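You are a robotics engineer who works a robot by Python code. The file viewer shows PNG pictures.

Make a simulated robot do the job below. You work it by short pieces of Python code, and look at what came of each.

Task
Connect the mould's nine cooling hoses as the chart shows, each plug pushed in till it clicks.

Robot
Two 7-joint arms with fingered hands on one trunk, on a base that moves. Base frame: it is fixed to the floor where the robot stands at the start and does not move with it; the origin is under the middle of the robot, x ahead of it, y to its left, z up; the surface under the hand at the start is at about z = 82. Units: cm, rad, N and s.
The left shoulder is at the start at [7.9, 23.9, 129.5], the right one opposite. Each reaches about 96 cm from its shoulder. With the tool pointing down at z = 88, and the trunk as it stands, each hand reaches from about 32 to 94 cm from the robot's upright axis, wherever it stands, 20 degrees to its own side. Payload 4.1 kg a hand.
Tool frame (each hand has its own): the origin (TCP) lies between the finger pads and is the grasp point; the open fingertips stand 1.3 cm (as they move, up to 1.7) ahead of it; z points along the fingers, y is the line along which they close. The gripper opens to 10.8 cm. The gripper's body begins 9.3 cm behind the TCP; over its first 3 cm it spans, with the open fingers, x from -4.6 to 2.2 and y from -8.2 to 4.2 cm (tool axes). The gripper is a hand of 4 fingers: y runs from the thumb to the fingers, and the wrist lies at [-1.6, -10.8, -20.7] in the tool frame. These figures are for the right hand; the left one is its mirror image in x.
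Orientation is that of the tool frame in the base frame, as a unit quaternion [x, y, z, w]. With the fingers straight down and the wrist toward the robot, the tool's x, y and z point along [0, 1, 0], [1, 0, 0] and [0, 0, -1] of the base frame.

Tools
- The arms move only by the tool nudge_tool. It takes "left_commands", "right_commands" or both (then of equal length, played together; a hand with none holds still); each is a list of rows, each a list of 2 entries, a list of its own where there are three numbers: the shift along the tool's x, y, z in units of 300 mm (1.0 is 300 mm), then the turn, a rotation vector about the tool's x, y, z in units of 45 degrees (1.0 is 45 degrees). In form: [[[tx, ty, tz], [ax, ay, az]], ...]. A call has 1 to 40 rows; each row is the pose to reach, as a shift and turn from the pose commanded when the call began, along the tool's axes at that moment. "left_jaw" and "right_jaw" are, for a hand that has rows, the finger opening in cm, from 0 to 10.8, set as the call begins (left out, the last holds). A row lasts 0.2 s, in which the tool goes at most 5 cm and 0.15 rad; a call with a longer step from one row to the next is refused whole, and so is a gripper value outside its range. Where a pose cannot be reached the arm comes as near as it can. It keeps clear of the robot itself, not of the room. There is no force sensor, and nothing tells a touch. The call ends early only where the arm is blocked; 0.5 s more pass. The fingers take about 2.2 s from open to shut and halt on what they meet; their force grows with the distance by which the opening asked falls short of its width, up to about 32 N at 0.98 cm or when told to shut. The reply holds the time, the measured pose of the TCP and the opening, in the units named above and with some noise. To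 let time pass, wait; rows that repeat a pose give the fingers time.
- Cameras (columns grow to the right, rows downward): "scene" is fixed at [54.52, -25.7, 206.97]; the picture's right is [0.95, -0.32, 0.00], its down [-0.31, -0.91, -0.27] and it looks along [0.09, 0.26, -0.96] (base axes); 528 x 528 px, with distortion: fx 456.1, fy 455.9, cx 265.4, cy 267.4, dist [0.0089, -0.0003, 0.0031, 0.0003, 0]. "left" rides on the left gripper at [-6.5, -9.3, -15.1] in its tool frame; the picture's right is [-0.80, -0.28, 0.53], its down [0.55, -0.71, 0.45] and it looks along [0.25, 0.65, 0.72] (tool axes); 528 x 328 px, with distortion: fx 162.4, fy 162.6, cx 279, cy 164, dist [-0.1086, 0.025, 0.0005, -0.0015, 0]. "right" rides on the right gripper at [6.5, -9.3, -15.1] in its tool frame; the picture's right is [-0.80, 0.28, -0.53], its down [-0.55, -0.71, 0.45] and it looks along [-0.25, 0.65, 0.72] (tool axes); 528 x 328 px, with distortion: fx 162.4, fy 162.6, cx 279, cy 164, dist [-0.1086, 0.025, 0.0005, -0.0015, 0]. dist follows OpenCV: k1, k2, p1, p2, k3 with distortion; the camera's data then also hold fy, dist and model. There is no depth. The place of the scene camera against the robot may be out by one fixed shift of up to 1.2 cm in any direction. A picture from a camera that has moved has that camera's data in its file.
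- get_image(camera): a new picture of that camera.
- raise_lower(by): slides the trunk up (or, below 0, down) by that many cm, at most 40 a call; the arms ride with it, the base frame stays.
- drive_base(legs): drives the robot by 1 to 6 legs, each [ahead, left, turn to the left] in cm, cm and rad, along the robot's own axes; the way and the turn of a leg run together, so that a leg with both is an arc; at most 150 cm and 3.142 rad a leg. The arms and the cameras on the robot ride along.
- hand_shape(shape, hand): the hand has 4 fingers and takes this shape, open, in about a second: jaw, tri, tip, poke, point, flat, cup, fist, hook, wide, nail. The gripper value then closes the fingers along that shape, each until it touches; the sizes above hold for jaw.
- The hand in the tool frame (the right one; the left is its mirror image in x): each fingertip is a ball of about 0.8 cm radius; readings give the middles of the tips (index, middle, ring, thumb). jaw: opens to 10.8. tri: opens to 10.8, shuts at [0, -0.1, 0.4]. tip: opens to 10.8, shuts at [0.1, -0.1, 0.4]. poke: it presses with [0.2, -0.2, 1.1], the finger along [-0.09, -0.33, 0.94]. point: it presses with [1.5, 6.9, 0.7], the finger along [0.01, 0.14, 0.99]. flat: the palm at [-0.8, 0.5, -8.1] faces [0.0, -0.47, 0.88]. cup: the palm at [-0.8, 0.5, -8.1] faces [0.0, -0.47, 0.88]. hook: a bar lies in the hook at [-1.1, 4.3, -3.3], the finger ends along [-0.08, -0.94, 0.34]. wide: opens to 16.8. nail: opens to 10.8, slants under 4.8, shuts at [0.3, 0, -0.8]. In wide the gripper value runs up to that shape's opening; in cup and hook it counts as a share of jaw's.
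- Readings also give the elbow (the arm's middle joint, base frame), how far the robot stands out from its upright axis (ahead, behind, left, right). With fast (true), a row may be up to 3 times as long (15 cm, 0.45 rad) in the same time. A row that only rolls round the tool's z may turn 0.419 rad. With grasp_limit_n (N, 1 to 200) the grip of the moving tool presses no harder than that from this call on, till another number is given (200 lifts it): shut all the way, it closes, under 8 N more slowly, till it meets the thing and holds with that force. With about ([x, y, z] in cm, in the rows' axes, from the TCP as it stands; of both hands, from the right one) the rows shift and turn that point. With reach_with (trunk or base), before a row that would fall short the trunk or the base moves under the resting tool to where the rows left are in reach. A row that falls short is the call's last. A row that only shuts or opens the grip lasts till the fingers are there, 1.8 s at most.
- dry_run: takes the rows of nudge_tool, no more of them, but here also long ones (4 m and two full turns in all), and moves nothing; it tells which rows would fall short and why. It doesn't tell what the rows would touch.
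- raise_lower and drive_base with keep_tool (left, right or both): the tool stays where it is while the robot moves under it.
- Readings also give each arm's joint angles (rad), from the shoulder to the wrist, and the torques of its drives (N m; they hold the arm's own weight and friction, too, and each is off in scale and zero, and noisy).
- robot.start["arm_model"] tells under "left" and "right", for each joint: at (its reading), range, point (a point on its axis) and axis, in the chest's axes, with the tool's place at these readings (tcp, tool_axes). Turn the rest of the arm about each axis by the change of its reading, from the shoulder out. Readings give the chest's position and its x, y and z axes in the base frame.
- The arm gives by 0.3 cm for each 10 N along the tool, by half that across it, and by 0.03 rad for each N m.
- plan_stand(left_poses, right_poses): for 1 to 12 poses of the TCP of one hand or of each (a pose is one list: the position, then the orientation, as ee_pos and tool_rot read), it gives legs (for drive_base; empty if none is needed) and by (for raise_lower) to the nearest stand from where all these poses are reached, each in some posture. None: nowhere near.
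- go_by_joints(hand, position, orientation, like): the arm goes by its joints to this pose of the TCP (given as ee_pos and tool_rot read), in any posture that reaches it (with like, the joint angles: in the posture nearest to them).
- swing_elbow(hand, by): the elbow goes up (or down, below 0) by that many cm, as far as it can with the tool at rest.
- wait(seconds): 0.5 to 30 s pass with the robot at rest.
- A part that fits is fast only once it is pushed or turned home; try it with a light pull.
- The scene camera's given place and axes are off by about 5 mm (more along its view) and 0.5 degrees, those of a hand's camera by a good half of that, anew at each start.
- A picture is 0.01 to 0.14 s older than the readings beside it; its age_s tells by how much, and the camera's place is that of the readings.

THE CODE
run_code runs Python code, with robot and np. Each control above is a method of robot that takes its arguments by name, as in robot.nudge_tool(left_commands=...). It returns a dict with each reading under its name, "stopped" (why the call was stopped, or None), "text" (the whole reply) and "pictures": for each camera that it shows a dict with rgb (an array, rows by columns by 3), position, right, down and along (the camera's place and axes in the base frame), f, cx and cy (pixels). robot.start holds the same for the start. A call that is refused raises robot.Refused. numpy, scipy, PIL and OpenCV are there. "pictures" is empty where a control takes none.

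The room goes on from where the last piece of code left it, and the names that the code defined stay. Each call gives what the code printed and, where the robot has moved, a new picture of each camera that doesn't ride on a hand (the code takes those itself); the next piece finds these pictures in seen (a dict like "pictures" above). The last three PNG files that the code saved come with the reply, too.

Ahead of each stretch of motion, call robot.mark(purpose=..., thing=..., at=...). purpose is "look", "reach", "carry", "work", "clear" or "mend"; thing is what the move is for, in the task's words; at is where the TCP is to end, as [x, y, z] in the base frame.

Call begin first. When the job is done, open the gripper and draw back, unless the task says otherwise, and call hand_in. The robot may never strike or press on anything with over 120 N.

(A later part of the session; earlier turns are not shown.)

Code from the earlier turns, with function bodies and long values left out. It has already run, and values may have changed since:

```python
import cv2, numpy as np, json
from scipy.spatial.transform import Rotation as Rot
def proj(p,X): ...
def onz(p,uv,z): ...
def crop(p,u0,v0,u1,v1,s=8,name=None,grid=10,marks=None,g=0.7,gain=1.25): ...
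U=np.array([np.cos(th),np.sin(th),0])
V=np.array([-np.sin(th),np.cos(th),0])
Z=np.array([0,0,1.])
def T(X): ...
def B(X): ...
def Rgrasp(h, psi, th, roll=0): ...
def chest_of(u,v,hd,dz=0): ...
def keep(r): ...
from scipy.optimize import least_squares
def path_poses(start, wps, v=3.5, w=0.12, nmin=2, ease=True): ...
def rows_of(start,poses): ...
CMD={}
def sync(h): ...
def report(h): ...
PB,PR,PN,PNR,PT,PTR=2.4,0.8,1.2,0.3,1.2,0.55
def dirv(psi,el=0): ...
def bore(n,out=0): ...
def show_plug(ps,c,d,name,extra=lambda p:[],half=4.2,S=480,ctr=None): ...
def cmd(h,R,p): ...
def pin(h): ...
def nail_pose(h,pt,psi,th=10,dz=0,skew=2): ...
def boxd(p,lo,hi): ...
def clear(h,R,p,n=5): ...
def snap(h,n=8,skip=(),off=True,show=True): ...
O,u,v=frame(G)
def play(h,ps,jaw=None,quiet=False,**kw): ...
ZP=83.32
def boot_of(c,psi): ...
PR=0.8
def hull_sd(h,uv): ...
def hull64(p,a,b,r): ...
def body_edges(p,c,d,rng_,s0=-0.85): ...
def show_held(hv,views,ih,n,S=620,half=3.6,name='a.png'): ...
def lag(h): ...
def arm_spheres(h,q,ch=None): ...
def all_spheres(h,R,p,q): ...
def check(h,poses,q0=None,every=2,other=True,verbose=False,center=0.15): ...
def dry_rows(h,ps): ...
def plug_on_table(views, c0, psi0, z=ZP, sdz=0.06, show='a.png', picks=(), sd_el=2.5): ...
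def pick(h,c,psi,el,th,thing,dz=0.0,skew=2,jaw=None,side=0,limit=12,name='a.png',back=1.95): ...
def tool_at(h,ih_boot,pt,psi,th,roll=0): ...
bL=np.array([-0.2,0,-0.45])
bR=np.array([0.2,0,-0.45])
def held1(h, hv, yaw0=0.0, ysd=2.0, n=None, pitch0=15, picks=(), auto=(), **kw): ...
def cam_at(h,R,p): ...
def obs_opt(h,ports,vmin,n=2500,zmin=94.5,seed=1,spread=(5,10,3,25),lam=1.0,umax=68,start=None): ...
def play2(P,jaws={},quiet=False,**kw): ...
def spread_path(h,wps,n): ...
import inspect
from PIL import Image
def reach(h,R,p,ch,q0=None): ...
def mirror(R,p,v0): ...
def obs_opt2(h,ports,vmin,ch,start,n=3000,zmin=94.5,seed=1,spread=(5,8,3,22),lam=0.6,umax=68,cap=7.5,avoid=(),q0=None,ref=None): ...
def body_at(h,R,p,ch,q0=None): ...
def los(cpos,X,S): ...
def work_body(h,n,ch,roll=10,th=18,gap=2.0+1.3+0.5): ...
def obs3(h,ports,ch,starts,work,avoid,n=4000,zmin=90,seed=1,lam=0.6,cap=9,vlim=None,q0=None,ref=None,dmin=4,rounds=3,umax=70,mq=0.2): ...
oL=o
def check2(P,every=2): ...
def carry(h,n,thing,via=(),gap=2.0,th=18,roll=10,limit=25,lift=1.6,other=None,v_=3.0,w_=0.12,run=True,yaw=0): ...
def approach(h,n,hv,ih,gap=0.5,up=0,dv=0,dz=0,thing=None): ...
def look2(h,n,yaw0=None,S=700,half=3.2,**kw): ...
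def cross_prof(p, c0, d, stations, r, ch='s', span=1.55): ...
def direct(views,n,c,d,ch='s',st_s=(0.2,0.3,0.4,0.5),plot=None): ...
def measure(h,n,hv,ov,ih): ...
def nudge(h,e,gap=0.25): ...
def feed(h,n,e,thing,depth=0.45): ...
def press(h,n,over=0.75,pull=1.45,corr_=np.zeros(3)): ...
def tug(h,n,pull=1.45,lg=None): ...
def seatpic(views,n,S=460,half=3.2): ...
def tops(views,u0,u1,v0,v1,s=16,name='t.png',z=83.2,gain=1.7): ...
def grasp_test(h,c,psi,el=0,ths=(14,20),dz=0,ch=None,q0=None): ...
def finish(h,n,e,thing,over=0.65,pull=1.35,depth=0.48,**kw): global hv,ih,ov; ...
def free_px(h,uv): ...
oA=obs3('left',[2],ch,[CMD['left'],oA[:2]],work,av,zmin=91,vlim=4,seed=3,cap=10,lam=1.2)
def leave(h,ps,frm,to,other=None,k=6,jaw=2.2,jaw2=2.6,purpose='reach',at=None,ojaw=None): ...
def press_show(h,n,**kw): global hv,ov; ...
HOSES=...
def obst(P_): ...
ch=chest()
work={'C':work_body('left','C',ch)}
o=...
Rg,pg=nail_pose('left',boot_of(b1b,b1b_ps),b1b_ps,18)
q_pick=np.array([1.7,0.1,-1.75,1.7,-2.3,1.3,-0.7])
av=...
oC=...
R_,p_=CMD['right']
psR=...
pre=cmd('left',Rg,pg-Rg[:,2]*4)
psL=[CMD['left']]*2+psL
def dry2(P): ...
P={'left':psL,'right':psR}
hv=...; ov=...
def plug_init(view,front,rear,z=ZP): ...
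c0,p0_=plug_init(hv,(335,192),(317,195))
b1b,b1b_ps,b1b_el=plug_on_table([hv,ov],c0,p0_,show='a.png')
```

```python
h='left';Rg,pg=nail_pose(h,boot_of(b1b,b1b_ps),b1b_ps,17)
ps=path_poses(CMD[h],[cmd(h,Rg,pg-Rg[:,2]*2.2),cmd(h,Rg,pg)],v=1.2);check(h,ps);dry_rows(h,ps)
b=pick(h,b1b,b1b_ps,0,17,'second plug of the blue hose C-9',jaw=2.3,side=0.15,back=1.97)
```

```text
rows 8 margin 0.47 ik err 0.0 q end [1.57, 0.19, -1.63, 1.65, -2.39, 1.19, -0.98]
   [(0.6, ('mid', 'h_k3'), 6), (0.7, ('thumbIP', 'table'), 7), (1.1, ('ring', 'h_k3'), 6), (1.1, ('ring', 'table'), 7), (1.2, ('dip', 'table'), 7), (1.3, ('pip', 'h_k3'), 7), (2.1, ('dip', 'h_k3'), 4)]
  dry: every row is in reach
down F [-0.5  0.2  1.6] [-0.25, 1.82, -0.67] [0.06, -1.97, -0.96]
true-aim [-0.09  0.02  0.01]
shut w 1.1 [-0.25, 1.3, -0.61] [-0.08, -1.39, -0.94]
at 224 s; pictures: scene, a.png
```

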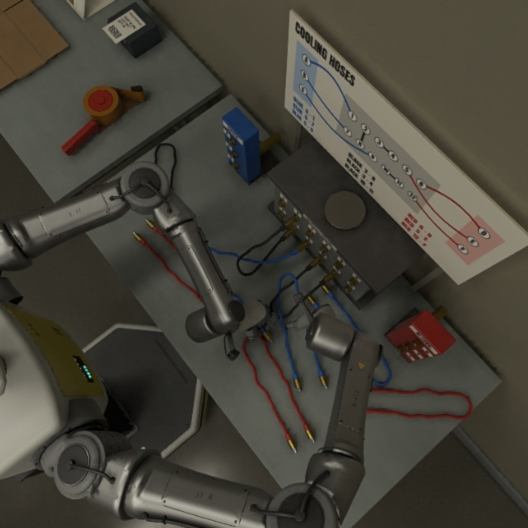

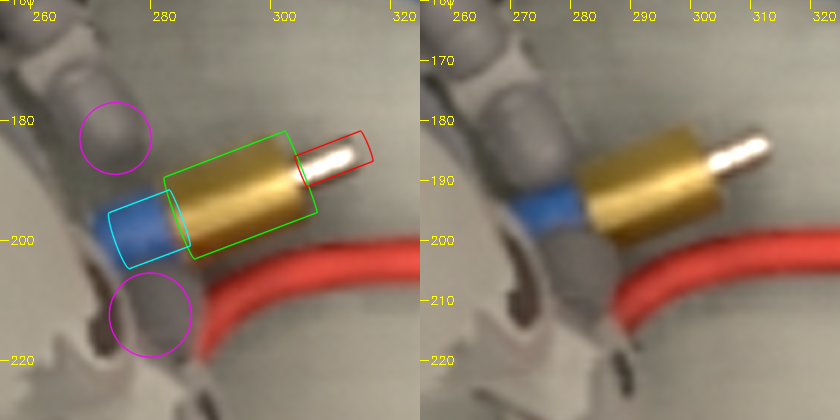

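```python
n='C';robot.mark(purpose='carry',thing='second plug of the blue hose C-9, to socket C',at=bore('C',6.4).round(1).tolist())
R_,p_=CMD[h];r=play(h,[(R_,p_+Z*k) for k in (0.6,1.4,2.0)])
hv=snap('left');ov=snap('right')
ih=held1(h,hv,yaw0=0,ysd=4,auto=[ov],sd_b=(0.3,0.3))
Rt,t=hv['tool'];show_plug([hv,ov],t+Rt@ih[0],Rt@ih[1],'a.png',S=600,half=5)
```

```text
left t 225.4 T [ 52.07 -30.25  84.53] err [-0.22  0.04 -0.23] [-0.2  -0.05 -0.25] [1. 4. 3.] w 0.68 tips [-0.3, 1.19, -0.78] [-0.05, -1.29, -0.84] 
  q [1.53, 0.21, -1.54, 1.69, -2.4, 1.27, -1.04] tau [21.23, 6.95, 9.23, 0.35, 0.02, -0.1, 0.09] chest z 118.31
  left edges 122 0 mad 0.06 corr [-0.24 -0.13 -0.11] [1.9 1.5 2.6] bias [0.15 0.  ]
  off [-0.11  0.18  0.  ] [ 1.4  2.6 -0.4]
  right edges 122 0 mad 0.08 corr [-0.17 -0.12  0.01] [ 1.6 -2.4  0.8] bias [0.39 0.  ]
  off [0.09 0.09 0.04] [6.3 0.6 0.6]
boot [ 0.12 -0.11 -0.65] yaw,pitch [ 1.6 18.9] bias 0.2 tip [-4.04  0.01  0.78] sd [0.05 0.03 0.11] skew 5.8
  res [[-1.3, 1.1, -0.6, 0.4, 0.1, 0.2], (21, 0.5), (22, 1.0)]
at 225 s; pictures: scene, a.png
```

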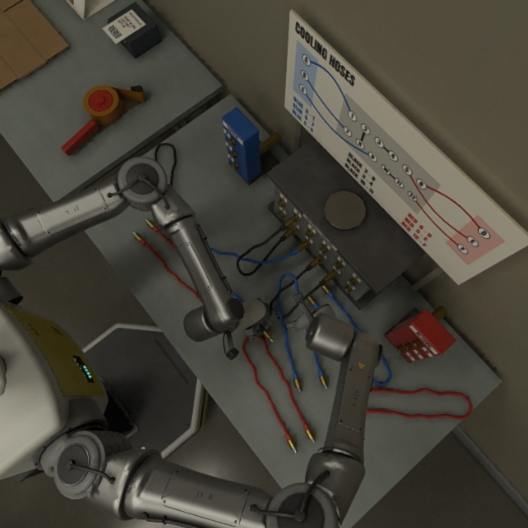

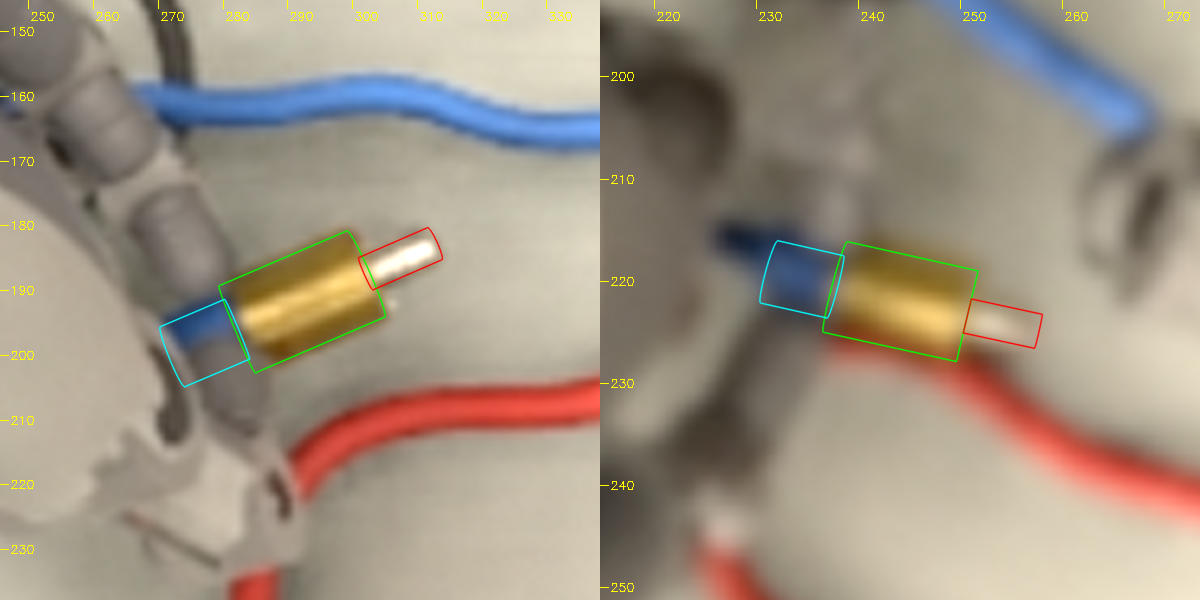

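```python
W=[tool_at(h,bL,[50,-24,92],-85,15,0),tool_at(h,bL,[49.5,-10,97],-62,13,0),tool_at(h,bL,[56,5,95.5],-20,15,-5)]
ps=path_poses(CMD[h],W,v=3.0);q=check(h,ps);dry_rows(h,ps)
r=play(h,ps,jaw=0,grasp_limit_n=25)
hv=snap('left');ov=snap('right');sv=snap('scene')
ih=held1(h,hv,yaw0=1,ysd=4,sd_b=(0.3,0.3))
Image.fromarray(np.hstack([crop(ov,0,0,264,260,s=3,gain=1.8,g=0.8),crop(sv,150,140,330,320,s=780/180,gain=1.6,g=0.8)[:780]])).save('b.png')
```

```text
rows 17 margin 0.35 ik err 0.0 q end [1.75, 0.86, -1.74, 2.02, -1.87, 1.56, -0.29]
   [(1.9, ('mid', 'h_k3'), 0), (2.5, ('ring', 'h_k3'), 0), (2.8, ('dip', 'h_k3'), 0), (3.4, ('pip', 'h_k3'), 0), (3.5, ('thumbIP', 'table'), 0), (6.2, ('wrist', 'h_k3'), 0), (6.4, ('thenar', 'table'), 0)]
  dry: every row is in reach
left t 229.3 T [55.68  4.94 95.03] err [-0.2  -0.05  0.06] [-0.27 -0.04 -0.04] [-0.  4. -2.] w 0.57 tips [-0.23, 1.1, -0.71] [-0.16, -1.19, -0.85] 
  q [1.6, 0.87, -1.54, 2.04, -1.94, 1.73, -0.33] tau [20.93, 6.92, 7.81, -0.39, 0.31, 0.69, 0.12] chest z 118.45
  left edges 39 0 mad 0.09 corr [-0.   -0.04 -0.2 ] [ 0.6  0.  -1.3] bias [0.14 0.  ]
  off [-0.2  -0.13  0.24] [ 0.3  3.1 -1.4]
  right edges 123 0 mad 0.09 corr [-0.17 -0.12  0.  ] [ 1.5 -2.6  0.8] bias [0.39 0.  ]
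  off [0.05 0.14 0.07] [6.2 0.7 0.7]
boot [ 0.18 -0.02 -0.32] yaw,pitch [2.8 7.8] bias 0.06 tip [-4.17  0.19  0.28] sd [0.16 0.18 0.45] skew 1.8
  res [[-0.3, 1.3, 0.5, 0.4, -0.2, -0.4], (20, 0.3)]
at 230 s; pictures: scene, b.png
```

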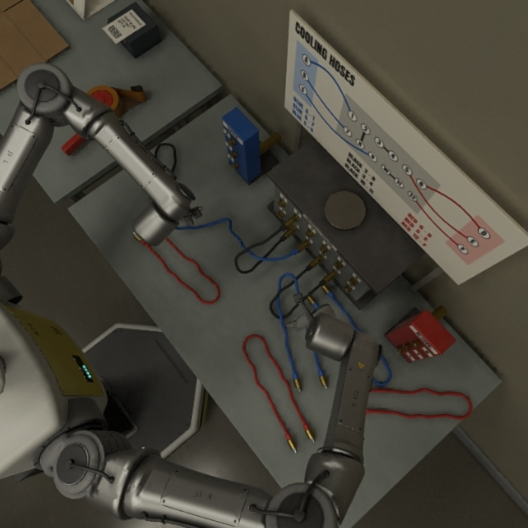

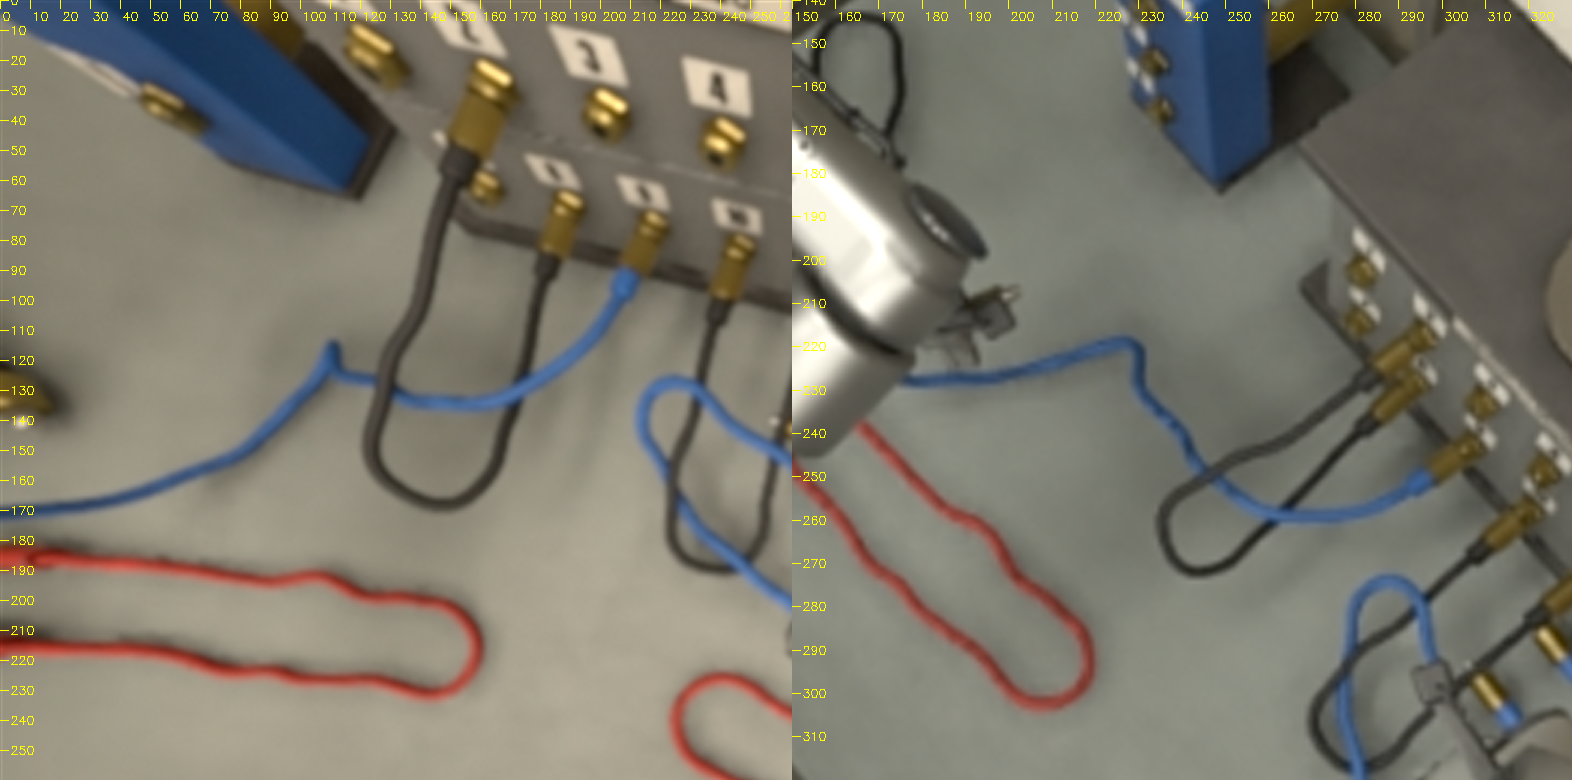

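```python
Rn,pn=tool_at(h,bL,T(bore(n,6.6)),1.5,15,-10)
ps=path_poses(CMD[h],[tool_at(h,bL,[63.5,9.7,91],-6,15,-9),cmd(h,Rn,pn)],v=2.6);check(h,ps)
r=play(h,ps)
hv=snap('left');ov=snap('right')
ih=held1(h,hv,yaw0=2,ysd=4,n=n,auto=[ov],sd_b=(0.3,0.3))
show_held(hv,[hv,ov],ih,n,S=700,half=4.5)
Image.fromarray(np.hstack([crop(hv,0,0,528,328,s=1.5,gain=1.6,g=0.8),crop(ov,0,0,528,328,s=1.5,gain=1.6,g=0.8)])).save('b.png')
```

```text
rows 9 margin 0.32 ik err 0.0 q end [1.52, 0.82, -1.69, 1.48, -1.87, 1.48, -0.4]
   [(4.3, ('cam', 'supply'), 8), (5.5, ('mid', 'table'), 8), (5.5, ('ring', 'table'), 8), (5.5, ('w6', 'supply'), 8), (5.6, ('dip', 'table'), 8), (6.0, ('bracket', 'supply'), 8), (6.1, ('thumbIP', 'sC'), 8)]
left t 231.9 T [68.63 11.01 87.63] err [-0.05 -0.01 -0.05] [ 0.03 -0.07 -0.05] [ 1.  5. -3.] w 0.0 tips [-0.42, 0.32, -0.7] [-0.32, -0.47, -0.89] 
  q [1.44, 0.83, -1.54, 1.51, -1.95, 1.58, -0.42] tau [23.93, 9.24, 8.49, -0.29, 0.31, 0.23, 0.15] chest z 118.45
  left edges 18 10 mad 0.13 corr [ 0.02  0.1  -0.36] [ 2.5  3.4 -0.7] bias [0.35 0.  ]
  off [ 0.02 -0.26  0.21] [ 1.6  1.5 -4. ]
  right edges 127 0 mad 0.1 corr [-0.17 -0.07  0.02] [-0.1 -1.6  0.2] bias [0.4 0. ]
  off [0.07 0.17 0.07] [5.8 0.4 1.2]
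boot [-0.2  -0.02 -0.47] yaw,pitch [ 2.  14.3] bias 0.15 tip [-4.46  0.12  0.62] sd [0.3  0.57 2.61] skew 7.2
  res [[0.0, 0.0, 0.0, 0.0, 0.0, 0.0]]
  tip gap,left,up [1.99 0.09 0.02] dir [3.1 0.4]
at 232 s; pictures: scene, a.png, b.png
```

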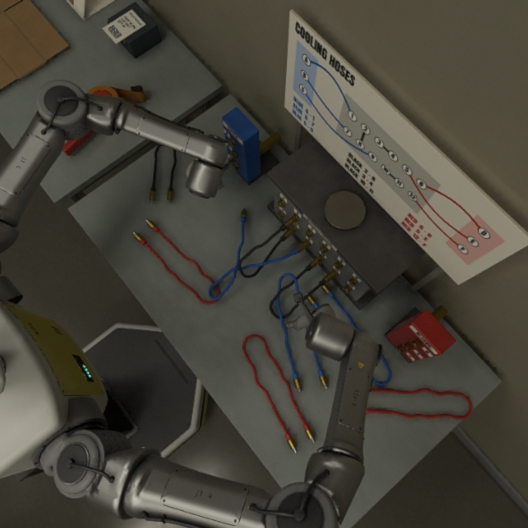

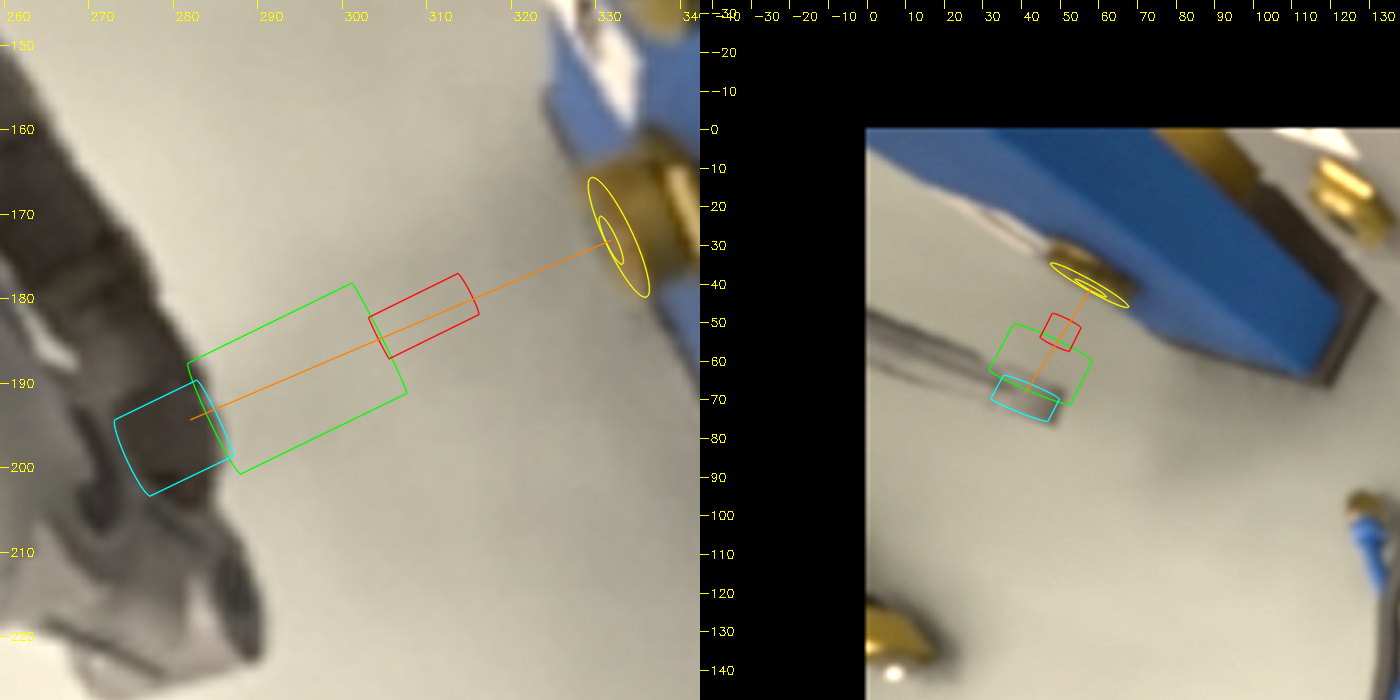

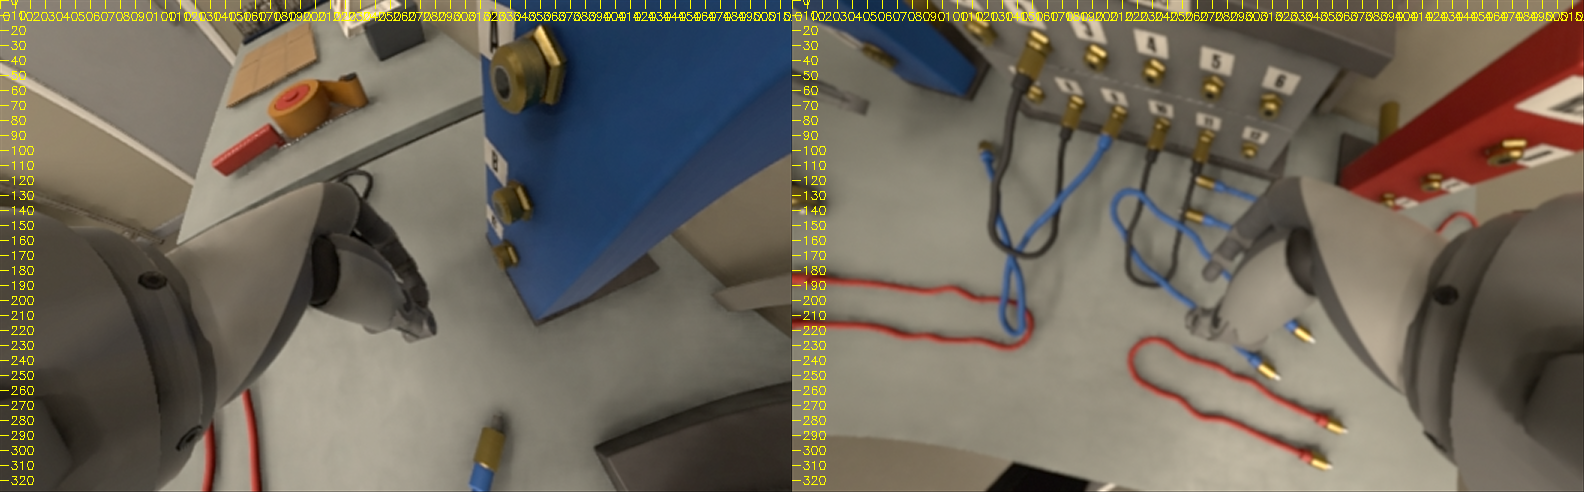

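```python
sv=snap('scene')
c0,p0_=plug_init(hv,(329,286),(324,313));print(T(c0),p0_)
b1b,b1b_ps,b1b_el=plug_on_table([hv,sv,ov],c0,p0_,show='a.png',sdz=0.15)
HOSES['b1']=[(71.5,-19.9,89.2),(64,-16.5,88),(57,-11,86.5),(51,-9.5,85)]
grasp_test('left',b1b,b1b_ps,ths=(14,20,25));grasp_test('right',b1b,b1b_ps)
tops([sv,ov],42,78,-26,16,s=18,z=83.2)
```

```text
[69.23029924 -0.58489301 83.32      ] 54.81553214153875
plug [69.21 -0.55 83.24 50.48 -0.14  0.29] [36, 20, 12]
left 14 margin 0.2 [ 1.5  0.2 -2.   0.5 -1.2  1.8  0. ] [(-4.3, ('w6', 'top')), (-1.4, ('cam', 'mould')), (-1.2, ('wrist', 'top'))]
left 20 margin 0.2 [ 1.5  0.1 -2.   0.5 -1.3  1.8  0.1] [(-4.3, ('w6', 'top')), (-1.8, ('wrist', 'p2')), (-1.5, ('wrist', 'h_k2'))]
left 25 margin 0.19 [ 1.5  0.1 -2.   0.5 -1.4  1.8  0.2] [(-3.8, ('w6', 'top')), (-2.5, ('wrist', 'h_k2')), (-0.8, ('wrist', 'p2'))]
right 14 margin 0.62 [ 1.6  0.2 -1.7  1.2 -2.1  1.3 -0.8] [(4.7, ('pip', 'foot')), (5.0, ('dip', 'foot')), (5.1, ('mcp', 's7'))]
right 20 margin 0.65 [ 1.6  0.3 -1.7  1.3 -2.2  1.3 -0.7] [(4.8, ('pip', 'foot')), (5.1, ('dip', 'foot')), (5.2, ('mcp', 's7'))]
at 232 s; pictures: a.png, t.png
```

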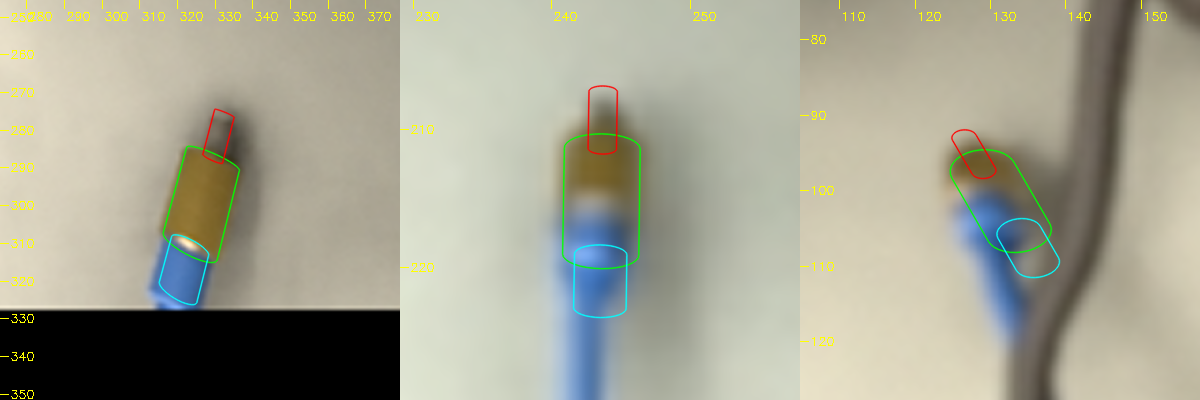

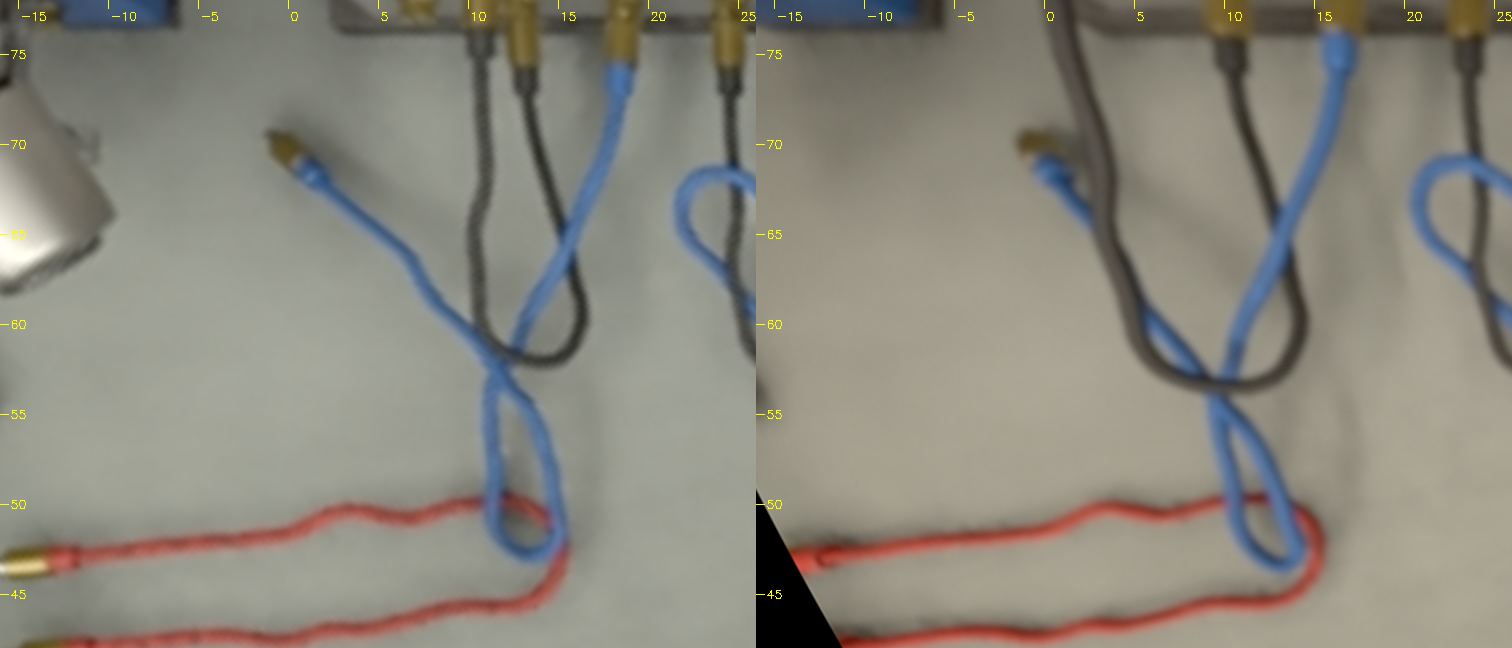

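```python
def plug_free(views,c0,psi0,el0,show='a.png',picks=(),S=420,half=4.2):
    x=np.r_[T(c0),psi0,el0,0]
    for rng_ in (3.0,2.0,1.5):
        c,d=B(x[:3]),dirv(x[3],x[4]);AE=[]
        for p in views:
            rr=rng_ if p['cam']!='scene' else min(rng_,2.0);AE.append((p,np.concatenate([body_edges(p,c,d,rr)]+([body_edges(p,c,-d,rr)] if 0 else []))))
        def res(y):
            c,d=B(y[:3]),dirv(y[3],y[4]);R=[[(y[4]-el0)/15,y[5]/0.3,(y[3]-psi0)/15],(y[:3]-T(c0))/1.0]
            R+=[(hull_sd(hull64(p,c-d*PB/2,c+d*PB/2,PR),E)-y[5])/0.5 for p,E in AE if len(E)]
            R+=[(proj(p,c+d*s_)-uv)/w for p,s_,uv,w in picks]
            return np.concatenate(R)
        s=least_squares(res,x,x_scale=[.1,.1,.1,2,2,.2],loss='cauchy',f_scale=1.5);x=s.x
    print('plug',x.round(2),[len(E) for p,E in AE],'tip z',round(x[2]+2.5*np.sin(np.radians(x[4])),2))
    if show: show_plug(views,B(x[:3]),dirv(x[3],x[4]),show,S=S,half=half)
    return B(x[:3]),x[3],x[4]
pks=[(hv,2.5,np.array([332,276.]),1.0),(hv,-2.6,np.array([317,326.]),1.0),(sv,-2.6,np.array([243.3,219.5]),0.5),(sv,2.5,np.array([243.9,208.3]),0.7),(ov,-2.6,np.array([129,106.5]),0.8)]
b1b,b1b_ps,b1b_el=plug_free([hv,sv,ov],B([69.2,-0.55,84]),50,-30,picks=pks)
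```

```text
plug [ 6.921e+01 -4.900e-01  8.373e+01  4.807e+01 -2.893e+01  4.000e-02] [22, 16, 11] tip z 82.52
at 232 s; pictures: a.png
```

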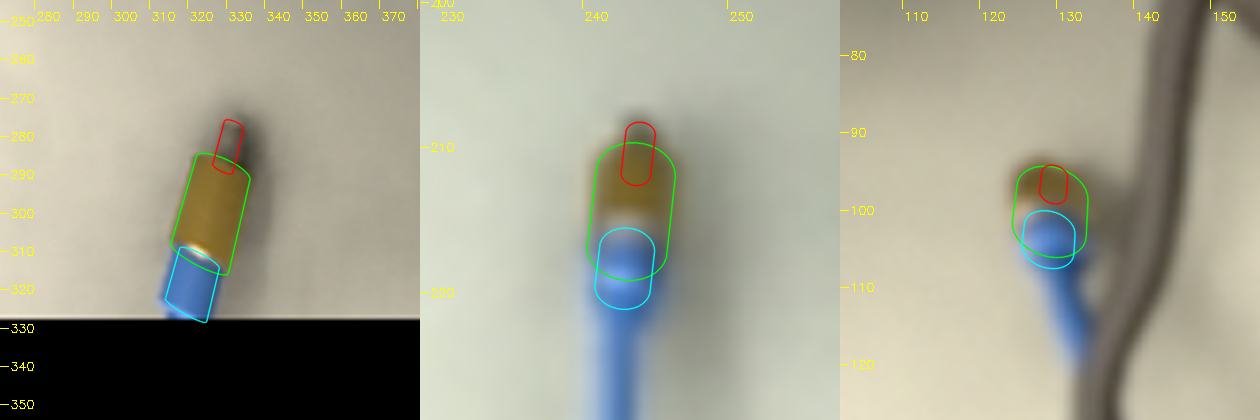

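```python
for nm,px_,z_ in [('tape',(103,103),88),('tape handle',(66,150),85),('tape nose',(140,95),88),('box',(135,30),92),('table corner',(232,96),82.5),('table front left',(68,208),82.5),('cardboard',(60,45),83)]: print(nm,T(onz(sv,px_,z_)).round(0))
bt=b1b-dirv(b1b_ps,b1b_el)*1.97
def air_pose(h,bt,psi,th,skew=2,zb=-0.6):
    R=Rgrasp(h,psi-(skew if h=='right' else -skew),th);return R,bt-R@(pin(h)*[1,1,0]+[0,0,zb])
Rg,pg=air_pose('right',bt,b1b_ps,-13)
print(clear('right',Rg,pg))
for ub,vb in [(2,0),(2,5),(2,10),(2,14)]:
    ch2=chest_of(ub,vb,0,-11);print(ub,vb,'pick',reach('right',Rg,pg,ch2))
    for m in ('C','B','A',7,1):
        R,p=tool_at('right',bR,T(bore(m,3.1)),-3,15,10);print('   ',m,reach('right',R,p,ch2),end='')
    print()
    for nm,c_,ps0 in [('b2far',B([56,-48,ZP]),-112),('b3',B([68,-32,ZP]),88),('k1',B([52.3,21.9,ZP]),-133),('r1',B([46.4,15,ZP]),105)]:
        print('   ',nm,reach('right',*nail_pose('right',boot_of(c_,ps0),ps0,14),ch2),end='')
    print()
R,p=tool_at('right',bR,T(bore('C',3.1)),-3,15,10);print(clear('right',R,p))
```

```text
tape [58. 53. 88.]
tape handle [41. 49. 85.]
tape nose [68. 48. 88.]
box [80. 65. 92.]
table corner [92. 34. 83.]
table front left [31. 35. 82.]
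cardboard [60. 85. 83.]
[(2.07, 'thumbIP', 'table'), (2.39, 'dip', 'table'), (3.1, 'mid', 'table'), (3.98, 'mcp', 'mould'), (4.01, 'ring', 'table')]
2 0 pick (0.55, 1.04, 3.7, 'w6')
    C (0.33, 0.47, 3.5, 'w6')    B (0.39, 0.55, 8.7, 'w6')    A (0.34, 0.57, 14.3, 'w6')    7 (0.5, 1.17, 5.2, 'w6')    1 (0.5, 1.21, 12.4, 'w6')
    b2far (0.3, 0.93, 2.7, 'w6')    b3 (0.69, 1.53, 11.3, 'w6')    k1 None    r1 (0.37, 1.95, 15.1, 'w6')
2 5 pick (0.52, 1.17, 3.7, 'w6')
    C (0.47, 0.73, 3.0, 'w6')    B (0.45, 0.8, 8.5, 'w6')    A (0.42, 0.81, 14.2, 'w6')    7 (0.63, 1.24, 5.3, 'w6')    1 (0.53, 1.29, 12.5, 'w6')
    b2far (0.31, 1.2, 2.1, 'w6')    b3 (0.42, 1.45, 11.9, 'w6')    k1 (0.38, 0.58, 3.0, 'w6')    r1 (0.34, 2.06, 15.1, 'w6')
2 10 pick (0.54, 1.27, 3.7, 'w6')
    C (0.55, 0.91, 2.8, 'w6')    B (0.5, 0.97, 8.4, 'w6')    A (0.4, 0.98, 14.2, 'w6')    7 (0.63, 1.3, 5.4, 'w6')    1 (0.57, 1.34, 12.5, 'w6')
    b2far (0.31, 1.04, 2.1, 'w6')    b3 (0.12, 1.35, 11.9, 'w6')    k1 (0.54, 0.82, 3.0, 'w6')    r1 (0.3, 2.16, 15.1, 'w6')
2 14 pick (0.61, 1.33, 3.7, 'w6')
    C (0.56, 1.03, 2.7, 'w6')    B (0.55, 1.08, 8.3, 'w6')    A (0.48, 1.09, 14.2, 'w6')    7 (0.57, 1.34, 5.6, 'w6')    1 (0.54, 1.38, 12.6, 'w6')
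    b2far (0.26, 0.88, 2.1, 'w6')    b3 (0.44, 1.51, 11.1, 'w6')    k1 (0.65, 0.98, 3.1, 'w6')    r1 (0.29, 2.22, 15.2, 'w6')
[(1.11, 'cam', 'supply'), (2.48, 'bracket', 'supply'), (3.1, 'dip', 'sC'), (3.22, 'thenar', 'sB'), (3.33, 'wrist', 'sB')]
at 232 s; pictures: none, as the robot has not moved
```

```python
BOXES={'tape':([38,43,82],[73,61,96]),'box':([72,57,82],[90,75,98]),'wall':([93,-100,0],[120,120,250])}
obst1=obst if 'obst1' not in globals() else obst1
def obst(P_):
    D=obst1(P_);p=T(P_)
    for k,(a,b) in BOXES.items(): D[k]=boxd(p,a,b)
    return D
ch2=chest_of(2,6,0,-11)
work={m:work_body('right',m,ch2,th=15) for m in ('C','B','A',7,1)}
av=work['C']+work['B']+body_at('right',Rg,pg,ch2)
qL=np.array([1.3,1.15,-1.5,1.47,-1.18,1.14,-2.22])
st=[(oL[0],oL[1]+V*25),(oA[0],oA[1]+V*25)]
for sd_ in (1,2):
    o=obs3('left',['C','B'],ch2,st,work,av,zmin=92,vlim=25,seed=sd_,cap=9,lam=0.6,q0=qL,ref=(CMD['left'][0],CMD['left'][1]+V*16),dmin=5)
    if sd_==1:oCB=o
oCBA=obs3('left',['C','B','A'],ch2,st+[oCB[:2]],work,av+work['A'],zmin=92,vlim=25,seed=3,cap=9,lam=0.6,q0=qL,ref=(CMD['left'][0],CMD['left'][1]+V*16),dmin=5)
```

```text
observer tcp [67. 31. 92.] z [-0.25 -0.74 -0.62] cam [ 72.  35. 110.] px/cm [4.7 9.9] turn 56.0 [ 1.3  1.2 -1.5  1.3 -1.2  1.1 -1.8] clear 3.0 11.8 [[417.0, 203.0], [461.0, 225.0]]
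observer tcp [67. 29. 93.] z [-0.4  -0.84 -0.36] cam [ 81.  36. 104.] px/cm [5.5 8.8] turn 69.0 [ 1.3  0.8 -1.6  0.7 -0.8  1.7 -1.7] clear 4.3 10.8 [[410.0, 215.0], [426.0, 261.0]]
observer tcp [68. 29. 94.] z [-0.42 -0.86 -0.29] cam [ 81.  37. 106.] px/cm [ 4.7  7.1 13.1] turn 73.0 [ 1.3  0.9 -1.6  0.7 -0.8  1.6 -1.9] clear 3.6 10.7 [[394.0, 190.0], [415.0, 226.0], [449.0, 282.0]]
at 232 s; pictures: none, as the robot has not moved
```

```python
src=inspect.getsource(obs3).replace("cv=cam_at(h,R,p);sens=[]","cv=cam_at(h,R,p);sens=[]\n            if T(cv['position'])[0]>72: continue")
exec(src)
OBS3_SRC=src
ref=(CMD['left'][0],CMD['left'][1]+V*16)
res_=[]
for sd_ in (1,2,3):
    res_.append(obs3('left',['C'],ch2,st+[oCB[:2]],work,av,zmin=92,vlim=25,seed=sd_,cap=10,lam=0.6,q0=qL,ref=ref,dmin=5,n=6000))
for sd_ in (1,2):
    res_.append(obs3('left',['C','B'],ch2,[a[:2] for a in res_ if a],work,av,zmin=92,vlim=25,seed=sd_,cap=9,lam=0.5,q0=qL,ref=ref,dmin=5,n=6000))
```

```text
observer tcp [65. 35. 94.] z [-0.63 -0.17 -0.76] cam [ 70.  29. 111.] px/cm [9.3] turn 84.0 [ 1.5  1.  -1.6  1.2 -1.3  1.4 -2.4] clear 2.6 6.3 [[480.0, 58.0]]
observer tcp [65. 33. 92.] z [ 0.11 -0.47 -0.88] cam [ 66.  31. 111.] px/cm [9.2] turn 28.0 [ 1.5  1.2 -1.7  1.7 -1.8  1.1 -1. ] clear 2.8 6.6 [[471.0, 277.0]]
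observer tcp [63. 32. 92.] z [-0.01 -0.57 -0.82] cam [ 70.  33. 110.] px/cm [8.1] turn 30.0 [ 1.5  1.2 -1.6  1.6 -1.4  1.2 -1. ] clear 2.7 7.1 [[455.0, 286.0]]
observer tcp [65. 30. 92.] z [-0.06 -0.77 -0.63] cam [ 72.  35. 109.] px/cm [ 5.1 11. ] turn 45.0 [ 1.3  1.2 -1.6  1.4 -1.2  1.2 -1.2] clear 4.0 10.0 [[408.0, 241.0], [444.0, 283.0]]
observer tcp [62. 30. 92.] z [-0.08 -0.82 -0.57] cam [ 71.  37. 108.] px/cm [ 5.4 11.1] turn 50.0 [ 1.3  1.2 -1.6  1.4 -1.1  1.2 -1.2] clear 3.6 10.3 [[419.0, 242.0], [452.0, 291.0]]
at 232 s; pictures: none, as the robot has not moved
```

```python
def fom(cv,m,a,sx):
    w2=np.cross(u,bore(m,1.5)-cv['position']);w2/=np.linalg.norm(w2)
    e=(a[3]-a[2])/np.linalg.norm(a[3]-a[2]);b=proj(cv,bore(m,1.5)+w2*0.5)-a[2];k2=2*abs(e[0]*b[1]-e[1]*b[0])
    A=np.array([[0.935,0.355*sx],[w2@v,w2[2]]]);Ai=np.linalg.inv(A);sd=np.array([np.hypot(0.15/8.5,0.02),np.hypot(0.25/k2,0.02)])
    return 0.6/np.linalg.norm(Ai[1]*sd)
src=OBS3_SRC.replace("e=(a[3]-a[2])/np.linalg.norm(a[3]-a[2]);w=a[4]-a[2];sens.append(abs(e[0]*w[1]-e[1]*w[0]))","sens.append(fom(cv,m,a,sx))")
assert src!=OBS3_SRC;exec(src)
for o_,m in [(oL,8),(oL,9),(oA,2)]:
    cv=cam_at('left',*o_[:2]);print(m,round(fom(cv,m,proj(cv,np.array([bore(m,-1),bore(m,4),bore(m,1.5),bore(m,2.5)])),-1),1),end='; ')
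print()
res2=[]
for sd_ in (1,2,3):
    res2.append(obs3('left',['C','B'],ch2,st+[a[:2] for a in res_ if a],work,av,zmin=92,vlim=25,seed=sd_,cap=9.5,lam=0.5,q0=qL,ref=ref,dmin=5,n=6000))
res2.append(obs3('left',['C'],ch2,st+[a[:2] for a in res_+res2 if a],work,av,zmin=92,vlim=25,seed=5,cap=10,lam=0.5,q0=qL,ref=ref,dmin=5,n=6000))
```

```text
8 9.6; 9 12.7; 2 14.9; 
observer tcp [60. 28. 93.] z [-0.13 -0.94 -0.32] cam [ 71.  39. 104.] px/cm [ 9.6 14.5] turn 69.0 [ 1.2  1.2 -1.5  1.4 -0.8  1.3 -1.3] clear 4.5 9.5 [[425.0, 212.0], [445.0, 259.0]]
observer tcp [61. 29. 93.] z [-0.07 -0.9  -0.43] cam [ 71.  40. 105.] px/cm [ 9.5 14.6] turn 62.0 [ 1.3  1.2 -1.6  1.4 -0.9  1.3 -1.2] clear 3.7 10.8 [[417.0, 239.0], [437.0, 288.0]]
observer tcp [60. 29. 93.] z [-0.1  -0.9  -0.43] cam [ 71.  39. 105.] px/cm [ 9.5 14.7] turn 63.0 [ 1.3  1.2 -1.5  1.4 -0.9  1.3 -1.2] clear 3.8 10.5 [[425.0, 234.0], [447.0, 284.0]]
observer tcp [60. 30. 92.] z [-0.12 -0.79 -0.6 ] cam [ 72.  37. 106.] px/cm [10.1] turn 53.0 [ 1.4  1.1 -1.6  1.4 -1.   1.4 -1. ] clear 3.7 10.6 [[443.0, 273.0]]
at 232 s; pictures: none, as the robot has not moved
```

```python
oCB=res2[2];dV=16
Rg,pg=air_pose('right',bt,b1b_ps,-13);pre=(Rg,pg-Rg[:,2]*4.2)
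hiR=(Rgrasp('right',55,-3),B([65,-3.5,103])-V*dV)
R_,p_=CMD['left']
psL=path_poses(CMD['left'],[(R_,p_-u*3+Z*1.5),cmd('left',oCB[0],oCB[1]-V*dV)])
psR=spread_path('right',[hiR],len(psL)-2)
P={'left':psL,'right':psR};qq=check2(P,1);dry2(P)
def ride_check(P,qq,dvec,k=5):
    W={}
    for h in P:
        S=all_spheres(h,*P[h][-1],qq[h])
        for t in np.linspace(0,1,k):
            for nm,c,r_ in S:
                D=obst(c+dvec*t);kk=min(D,key=D.get);W[h[0],nm,kk]=min(W.get((h[0],nm,kk),99),round(float(D[kk]-r_),1))
    print('  riding',sorted((a,k_) for k_,a in W.items())[:5])
ride_check(P,qq,V*dV)
```

```text
rows 13 margins {'left': np.float64(0.42), 'right': np.float64(0.54)} ik 0.0 {'left': [1.1, 1.2, -1.3, 1.4, -1.0, 1.4, -1.1], 'right': [2.0, 0.7, -1.9, 1.6, -1.7, 1.3, -1.3]}
  arms (23.0, (7, 'w6', 'cam')) [(5.2, ('l', 'cam', 'supply'), 0), (6.0, ('l', 'mid', 'table'), 0), (6.0, ('l', 'ring', 'table'), 0), (6.1, ('l', 'dip', 'table'), 0), (6.6, ('l', 'w6', 'supply'), 0), (6.8, ('l', 'thumbIP', 'table'), 0)]
  dry2: every row is in reach
  riding [(3.5, ('l', 'mcp', 'tape')), (3.7, ('l', 'wrist', 'tape')), (6.7, ('r', 'pip', 'top')), (6.9, ('r', 'dip', 'h_k2')), (7.0, ('l', 'w6', 'tape'))]
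at 232 s; pictures: scene
```

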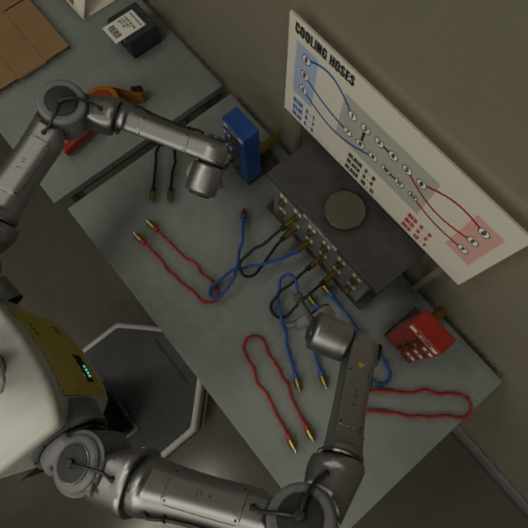

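```python
robot.mark(purpose='mend',thing='fallen plug of the blue hose C-9',at=pg.round(1).tolist())
r=keep(robot.hand_shape(shape='nail',hand='right'))
r=play2(P,jaws={'left':2.6,'right':2.6},quiet=True)
r=keep(robot.drive_base(legs=[[0,dV,0]]));print(r['stopped'],T(r['chest position']))
sync('left');sync('right');report('left')
h='right'
ps=path_poses(CMD[h],[(Rg,pre[1]+Z*5-U*0.5),pre]);check(h,ps,every=1)
r=play(h,ps)
hv=snap('right');ov=snap('left');sv=snap('scene')
b1b,b1b_ps,b1b_el=plug_free([hv,ov],b1b,b1b_ps,b1b_el,S=500)
Image.fromarray(np.hstack([crop(hv,0,0,528,328,s=1.5,gain=1.6,g=0.8),crop(ov,0,0,528,328,s=1.5,gain=1.6,g=0.8)])).save('b.png')
```

```text
None [  2.65705445   6.09360826 118.3       ]
left t 238.4 T [60.23 29.69 92.72] err [-0.01  0.04 -0.05] [ 0.01 -0.04  0.05] [ 0. -0.  1.] w 2.61 tips [-0.2, 2.04, -0.72] [0.03, -2.15, -0.85] 
  q [1.07, 1.18, -1.23, 1.4, -1.03, 1.42, -1.08] tau [21.25, 12.17, 9.24, 0.84, 1.43, -0.05, 0.11] chest z 118.3
rows 7 margin 0.41 ik err 0.0 q end [1.84, 0.35, -2.11, 1.19, -1.55, 1.32, -1.28]
   [(2.9, ('mcp', 'top'), 3), (3.8, ('pip', 'mould'), 6), (3.9, ('mcp', 'mould'), 6), (4.4, ('pip', 'top'), 2), (4.8, ('w6', 'supply'), 6), (5.0, ('mid', 'mould'), 6), (5.1, ('cam', 'sA'), 6)]
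right t 240.2 T [68.62 -1.38 88.12] err [ 0.04 -0.13 -0.1 ] [ 0.02  0.   -0.11] [3. 0. 1.] w 2.7 tips [0.03, 2.1, -0.86] [0.02, -2.1, -0.89] 
  q [1.9, 0.32, -2.22, 1.22, -1.45, 1.24, -1.27] tau [23.54, 9.1, 4.14, -5.06, -0.34, 0.24, -0.04] chest z 118.31
  right edges 33 8 mad 0.14 corr [ 0.03 -0.07 -0.05] [-0.5 -1.5  0.1] bias [ 0.44 -0.06]
  off [ 0.09 -0.1  -0.04] [4.4 0.6 1.4]
  left edges 16 3 mad 0.12 corr [ 0.15  0.36 -0.01] [0.2 2.8 0.9] bias [ 0.27 -0.01]
  off [-0.   -0.48  0.23] [-0.4 -0.8 -0.9]
plug [ 69.15  -0.38  83.75  33.7  -42.5   -0.24] [22, 22] tip z 82.06
at 240 s; pictures: scene, a.png, b.png
```

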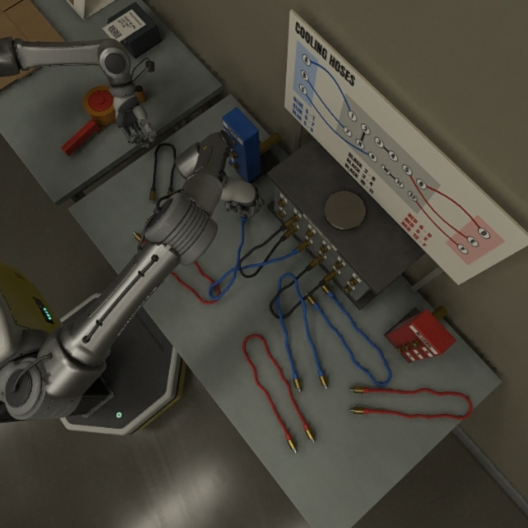

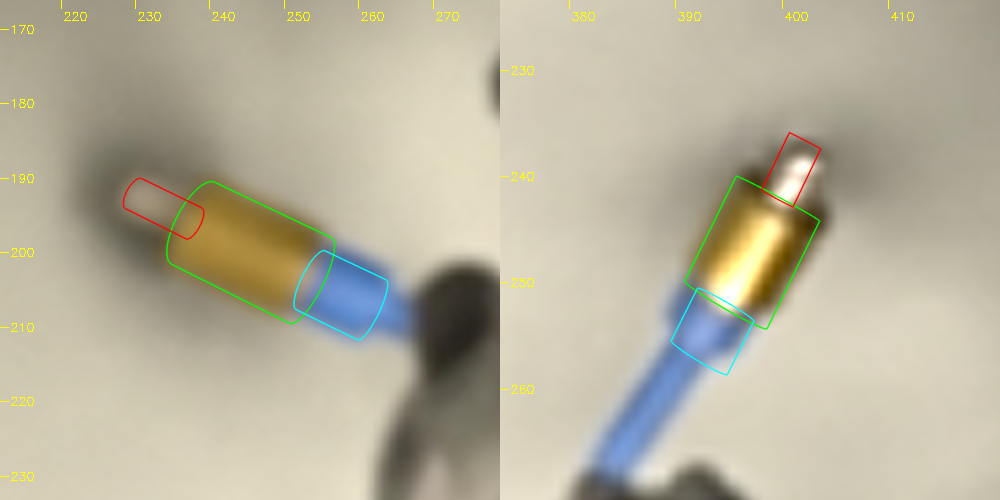

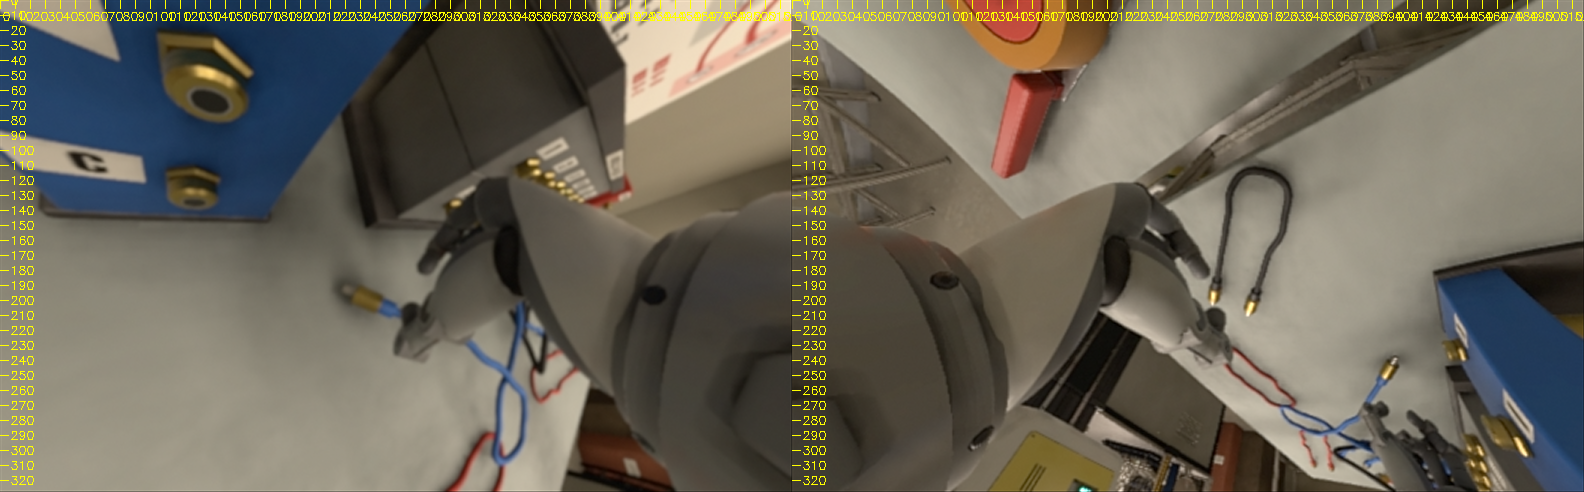

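```python
def plug_free(views,c0,psi0,el0,show='a.png',picks=(),S=420,half=4.2,sd_psi=15,sd_el=15,tipz=None,sd_c=1.0):
    x=np.r_[T(c0),psi0,el0,0]
    for rng_ in (3.0,2.0,1.5):
        c,d=B(x[:3]),dirv(x[3],x[4]);AE=[]
        for p in views:
            rr=rng_ if p['cam']!='scene' else min(rng_,2.0);AE.append((p,body_edges(p,c,d,rr)))
        def res(y):
            c,d=B(y[:3]),dirv(y[3],y[4]);R=[[(y[4]-el0)/sd_el,y[5]/0.3,(y[3]-psi0)/sd_psi],(y[:3]-T(c0))/sd_c]
            if tipz: R.append([(c[2]+2.5*d[2]-tipz)/0.08]*3)
            R+=[(hull_sd(hull64(p,c-d*PB/2,c+d*PB/2,PR),E)-y[5])/0.5 for p,E in AE if len(E)]
            R+=[(proj(p,c+d*s_)-uv)/w for p,s_,uv,w in picks]
            return np.concatenate(R)
        s=least_squares(res,x,x_scale=[.1,.1,.1,2,2,.2],loss='soft_l1',f_scale=1.5);x=s.x
    print('plug',x.round(2),[len(E) for p,E in AE],'tip z',round(x[2]+2.5*np.sin(np.radians(x[4])),2))
    if show: show_plug(views,B(x[:3]),dirv(x[3],x[4]),show,S=S,half=half)
    return B(x[:3]),x[3],x[4]
old=[(p,s_,uv,w) for p,s_,uv,w in pks]
b1b,b1b_ps,b1b_el=plug_free([hv,pks[0][0],pks[2][0],pks[4][0]],B([69.2,-0.5,83.9]),47,-30,picks=old,tipz=82.72,S=380)
```

```text
plug [ 6.924e+01 -4.600e-01  8.350e+01  4.908e+01 -1.892e+01  5.000e-02] [22, 22, 16, 11] tip z 82.69
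at 240 s; pictures: a.png
```

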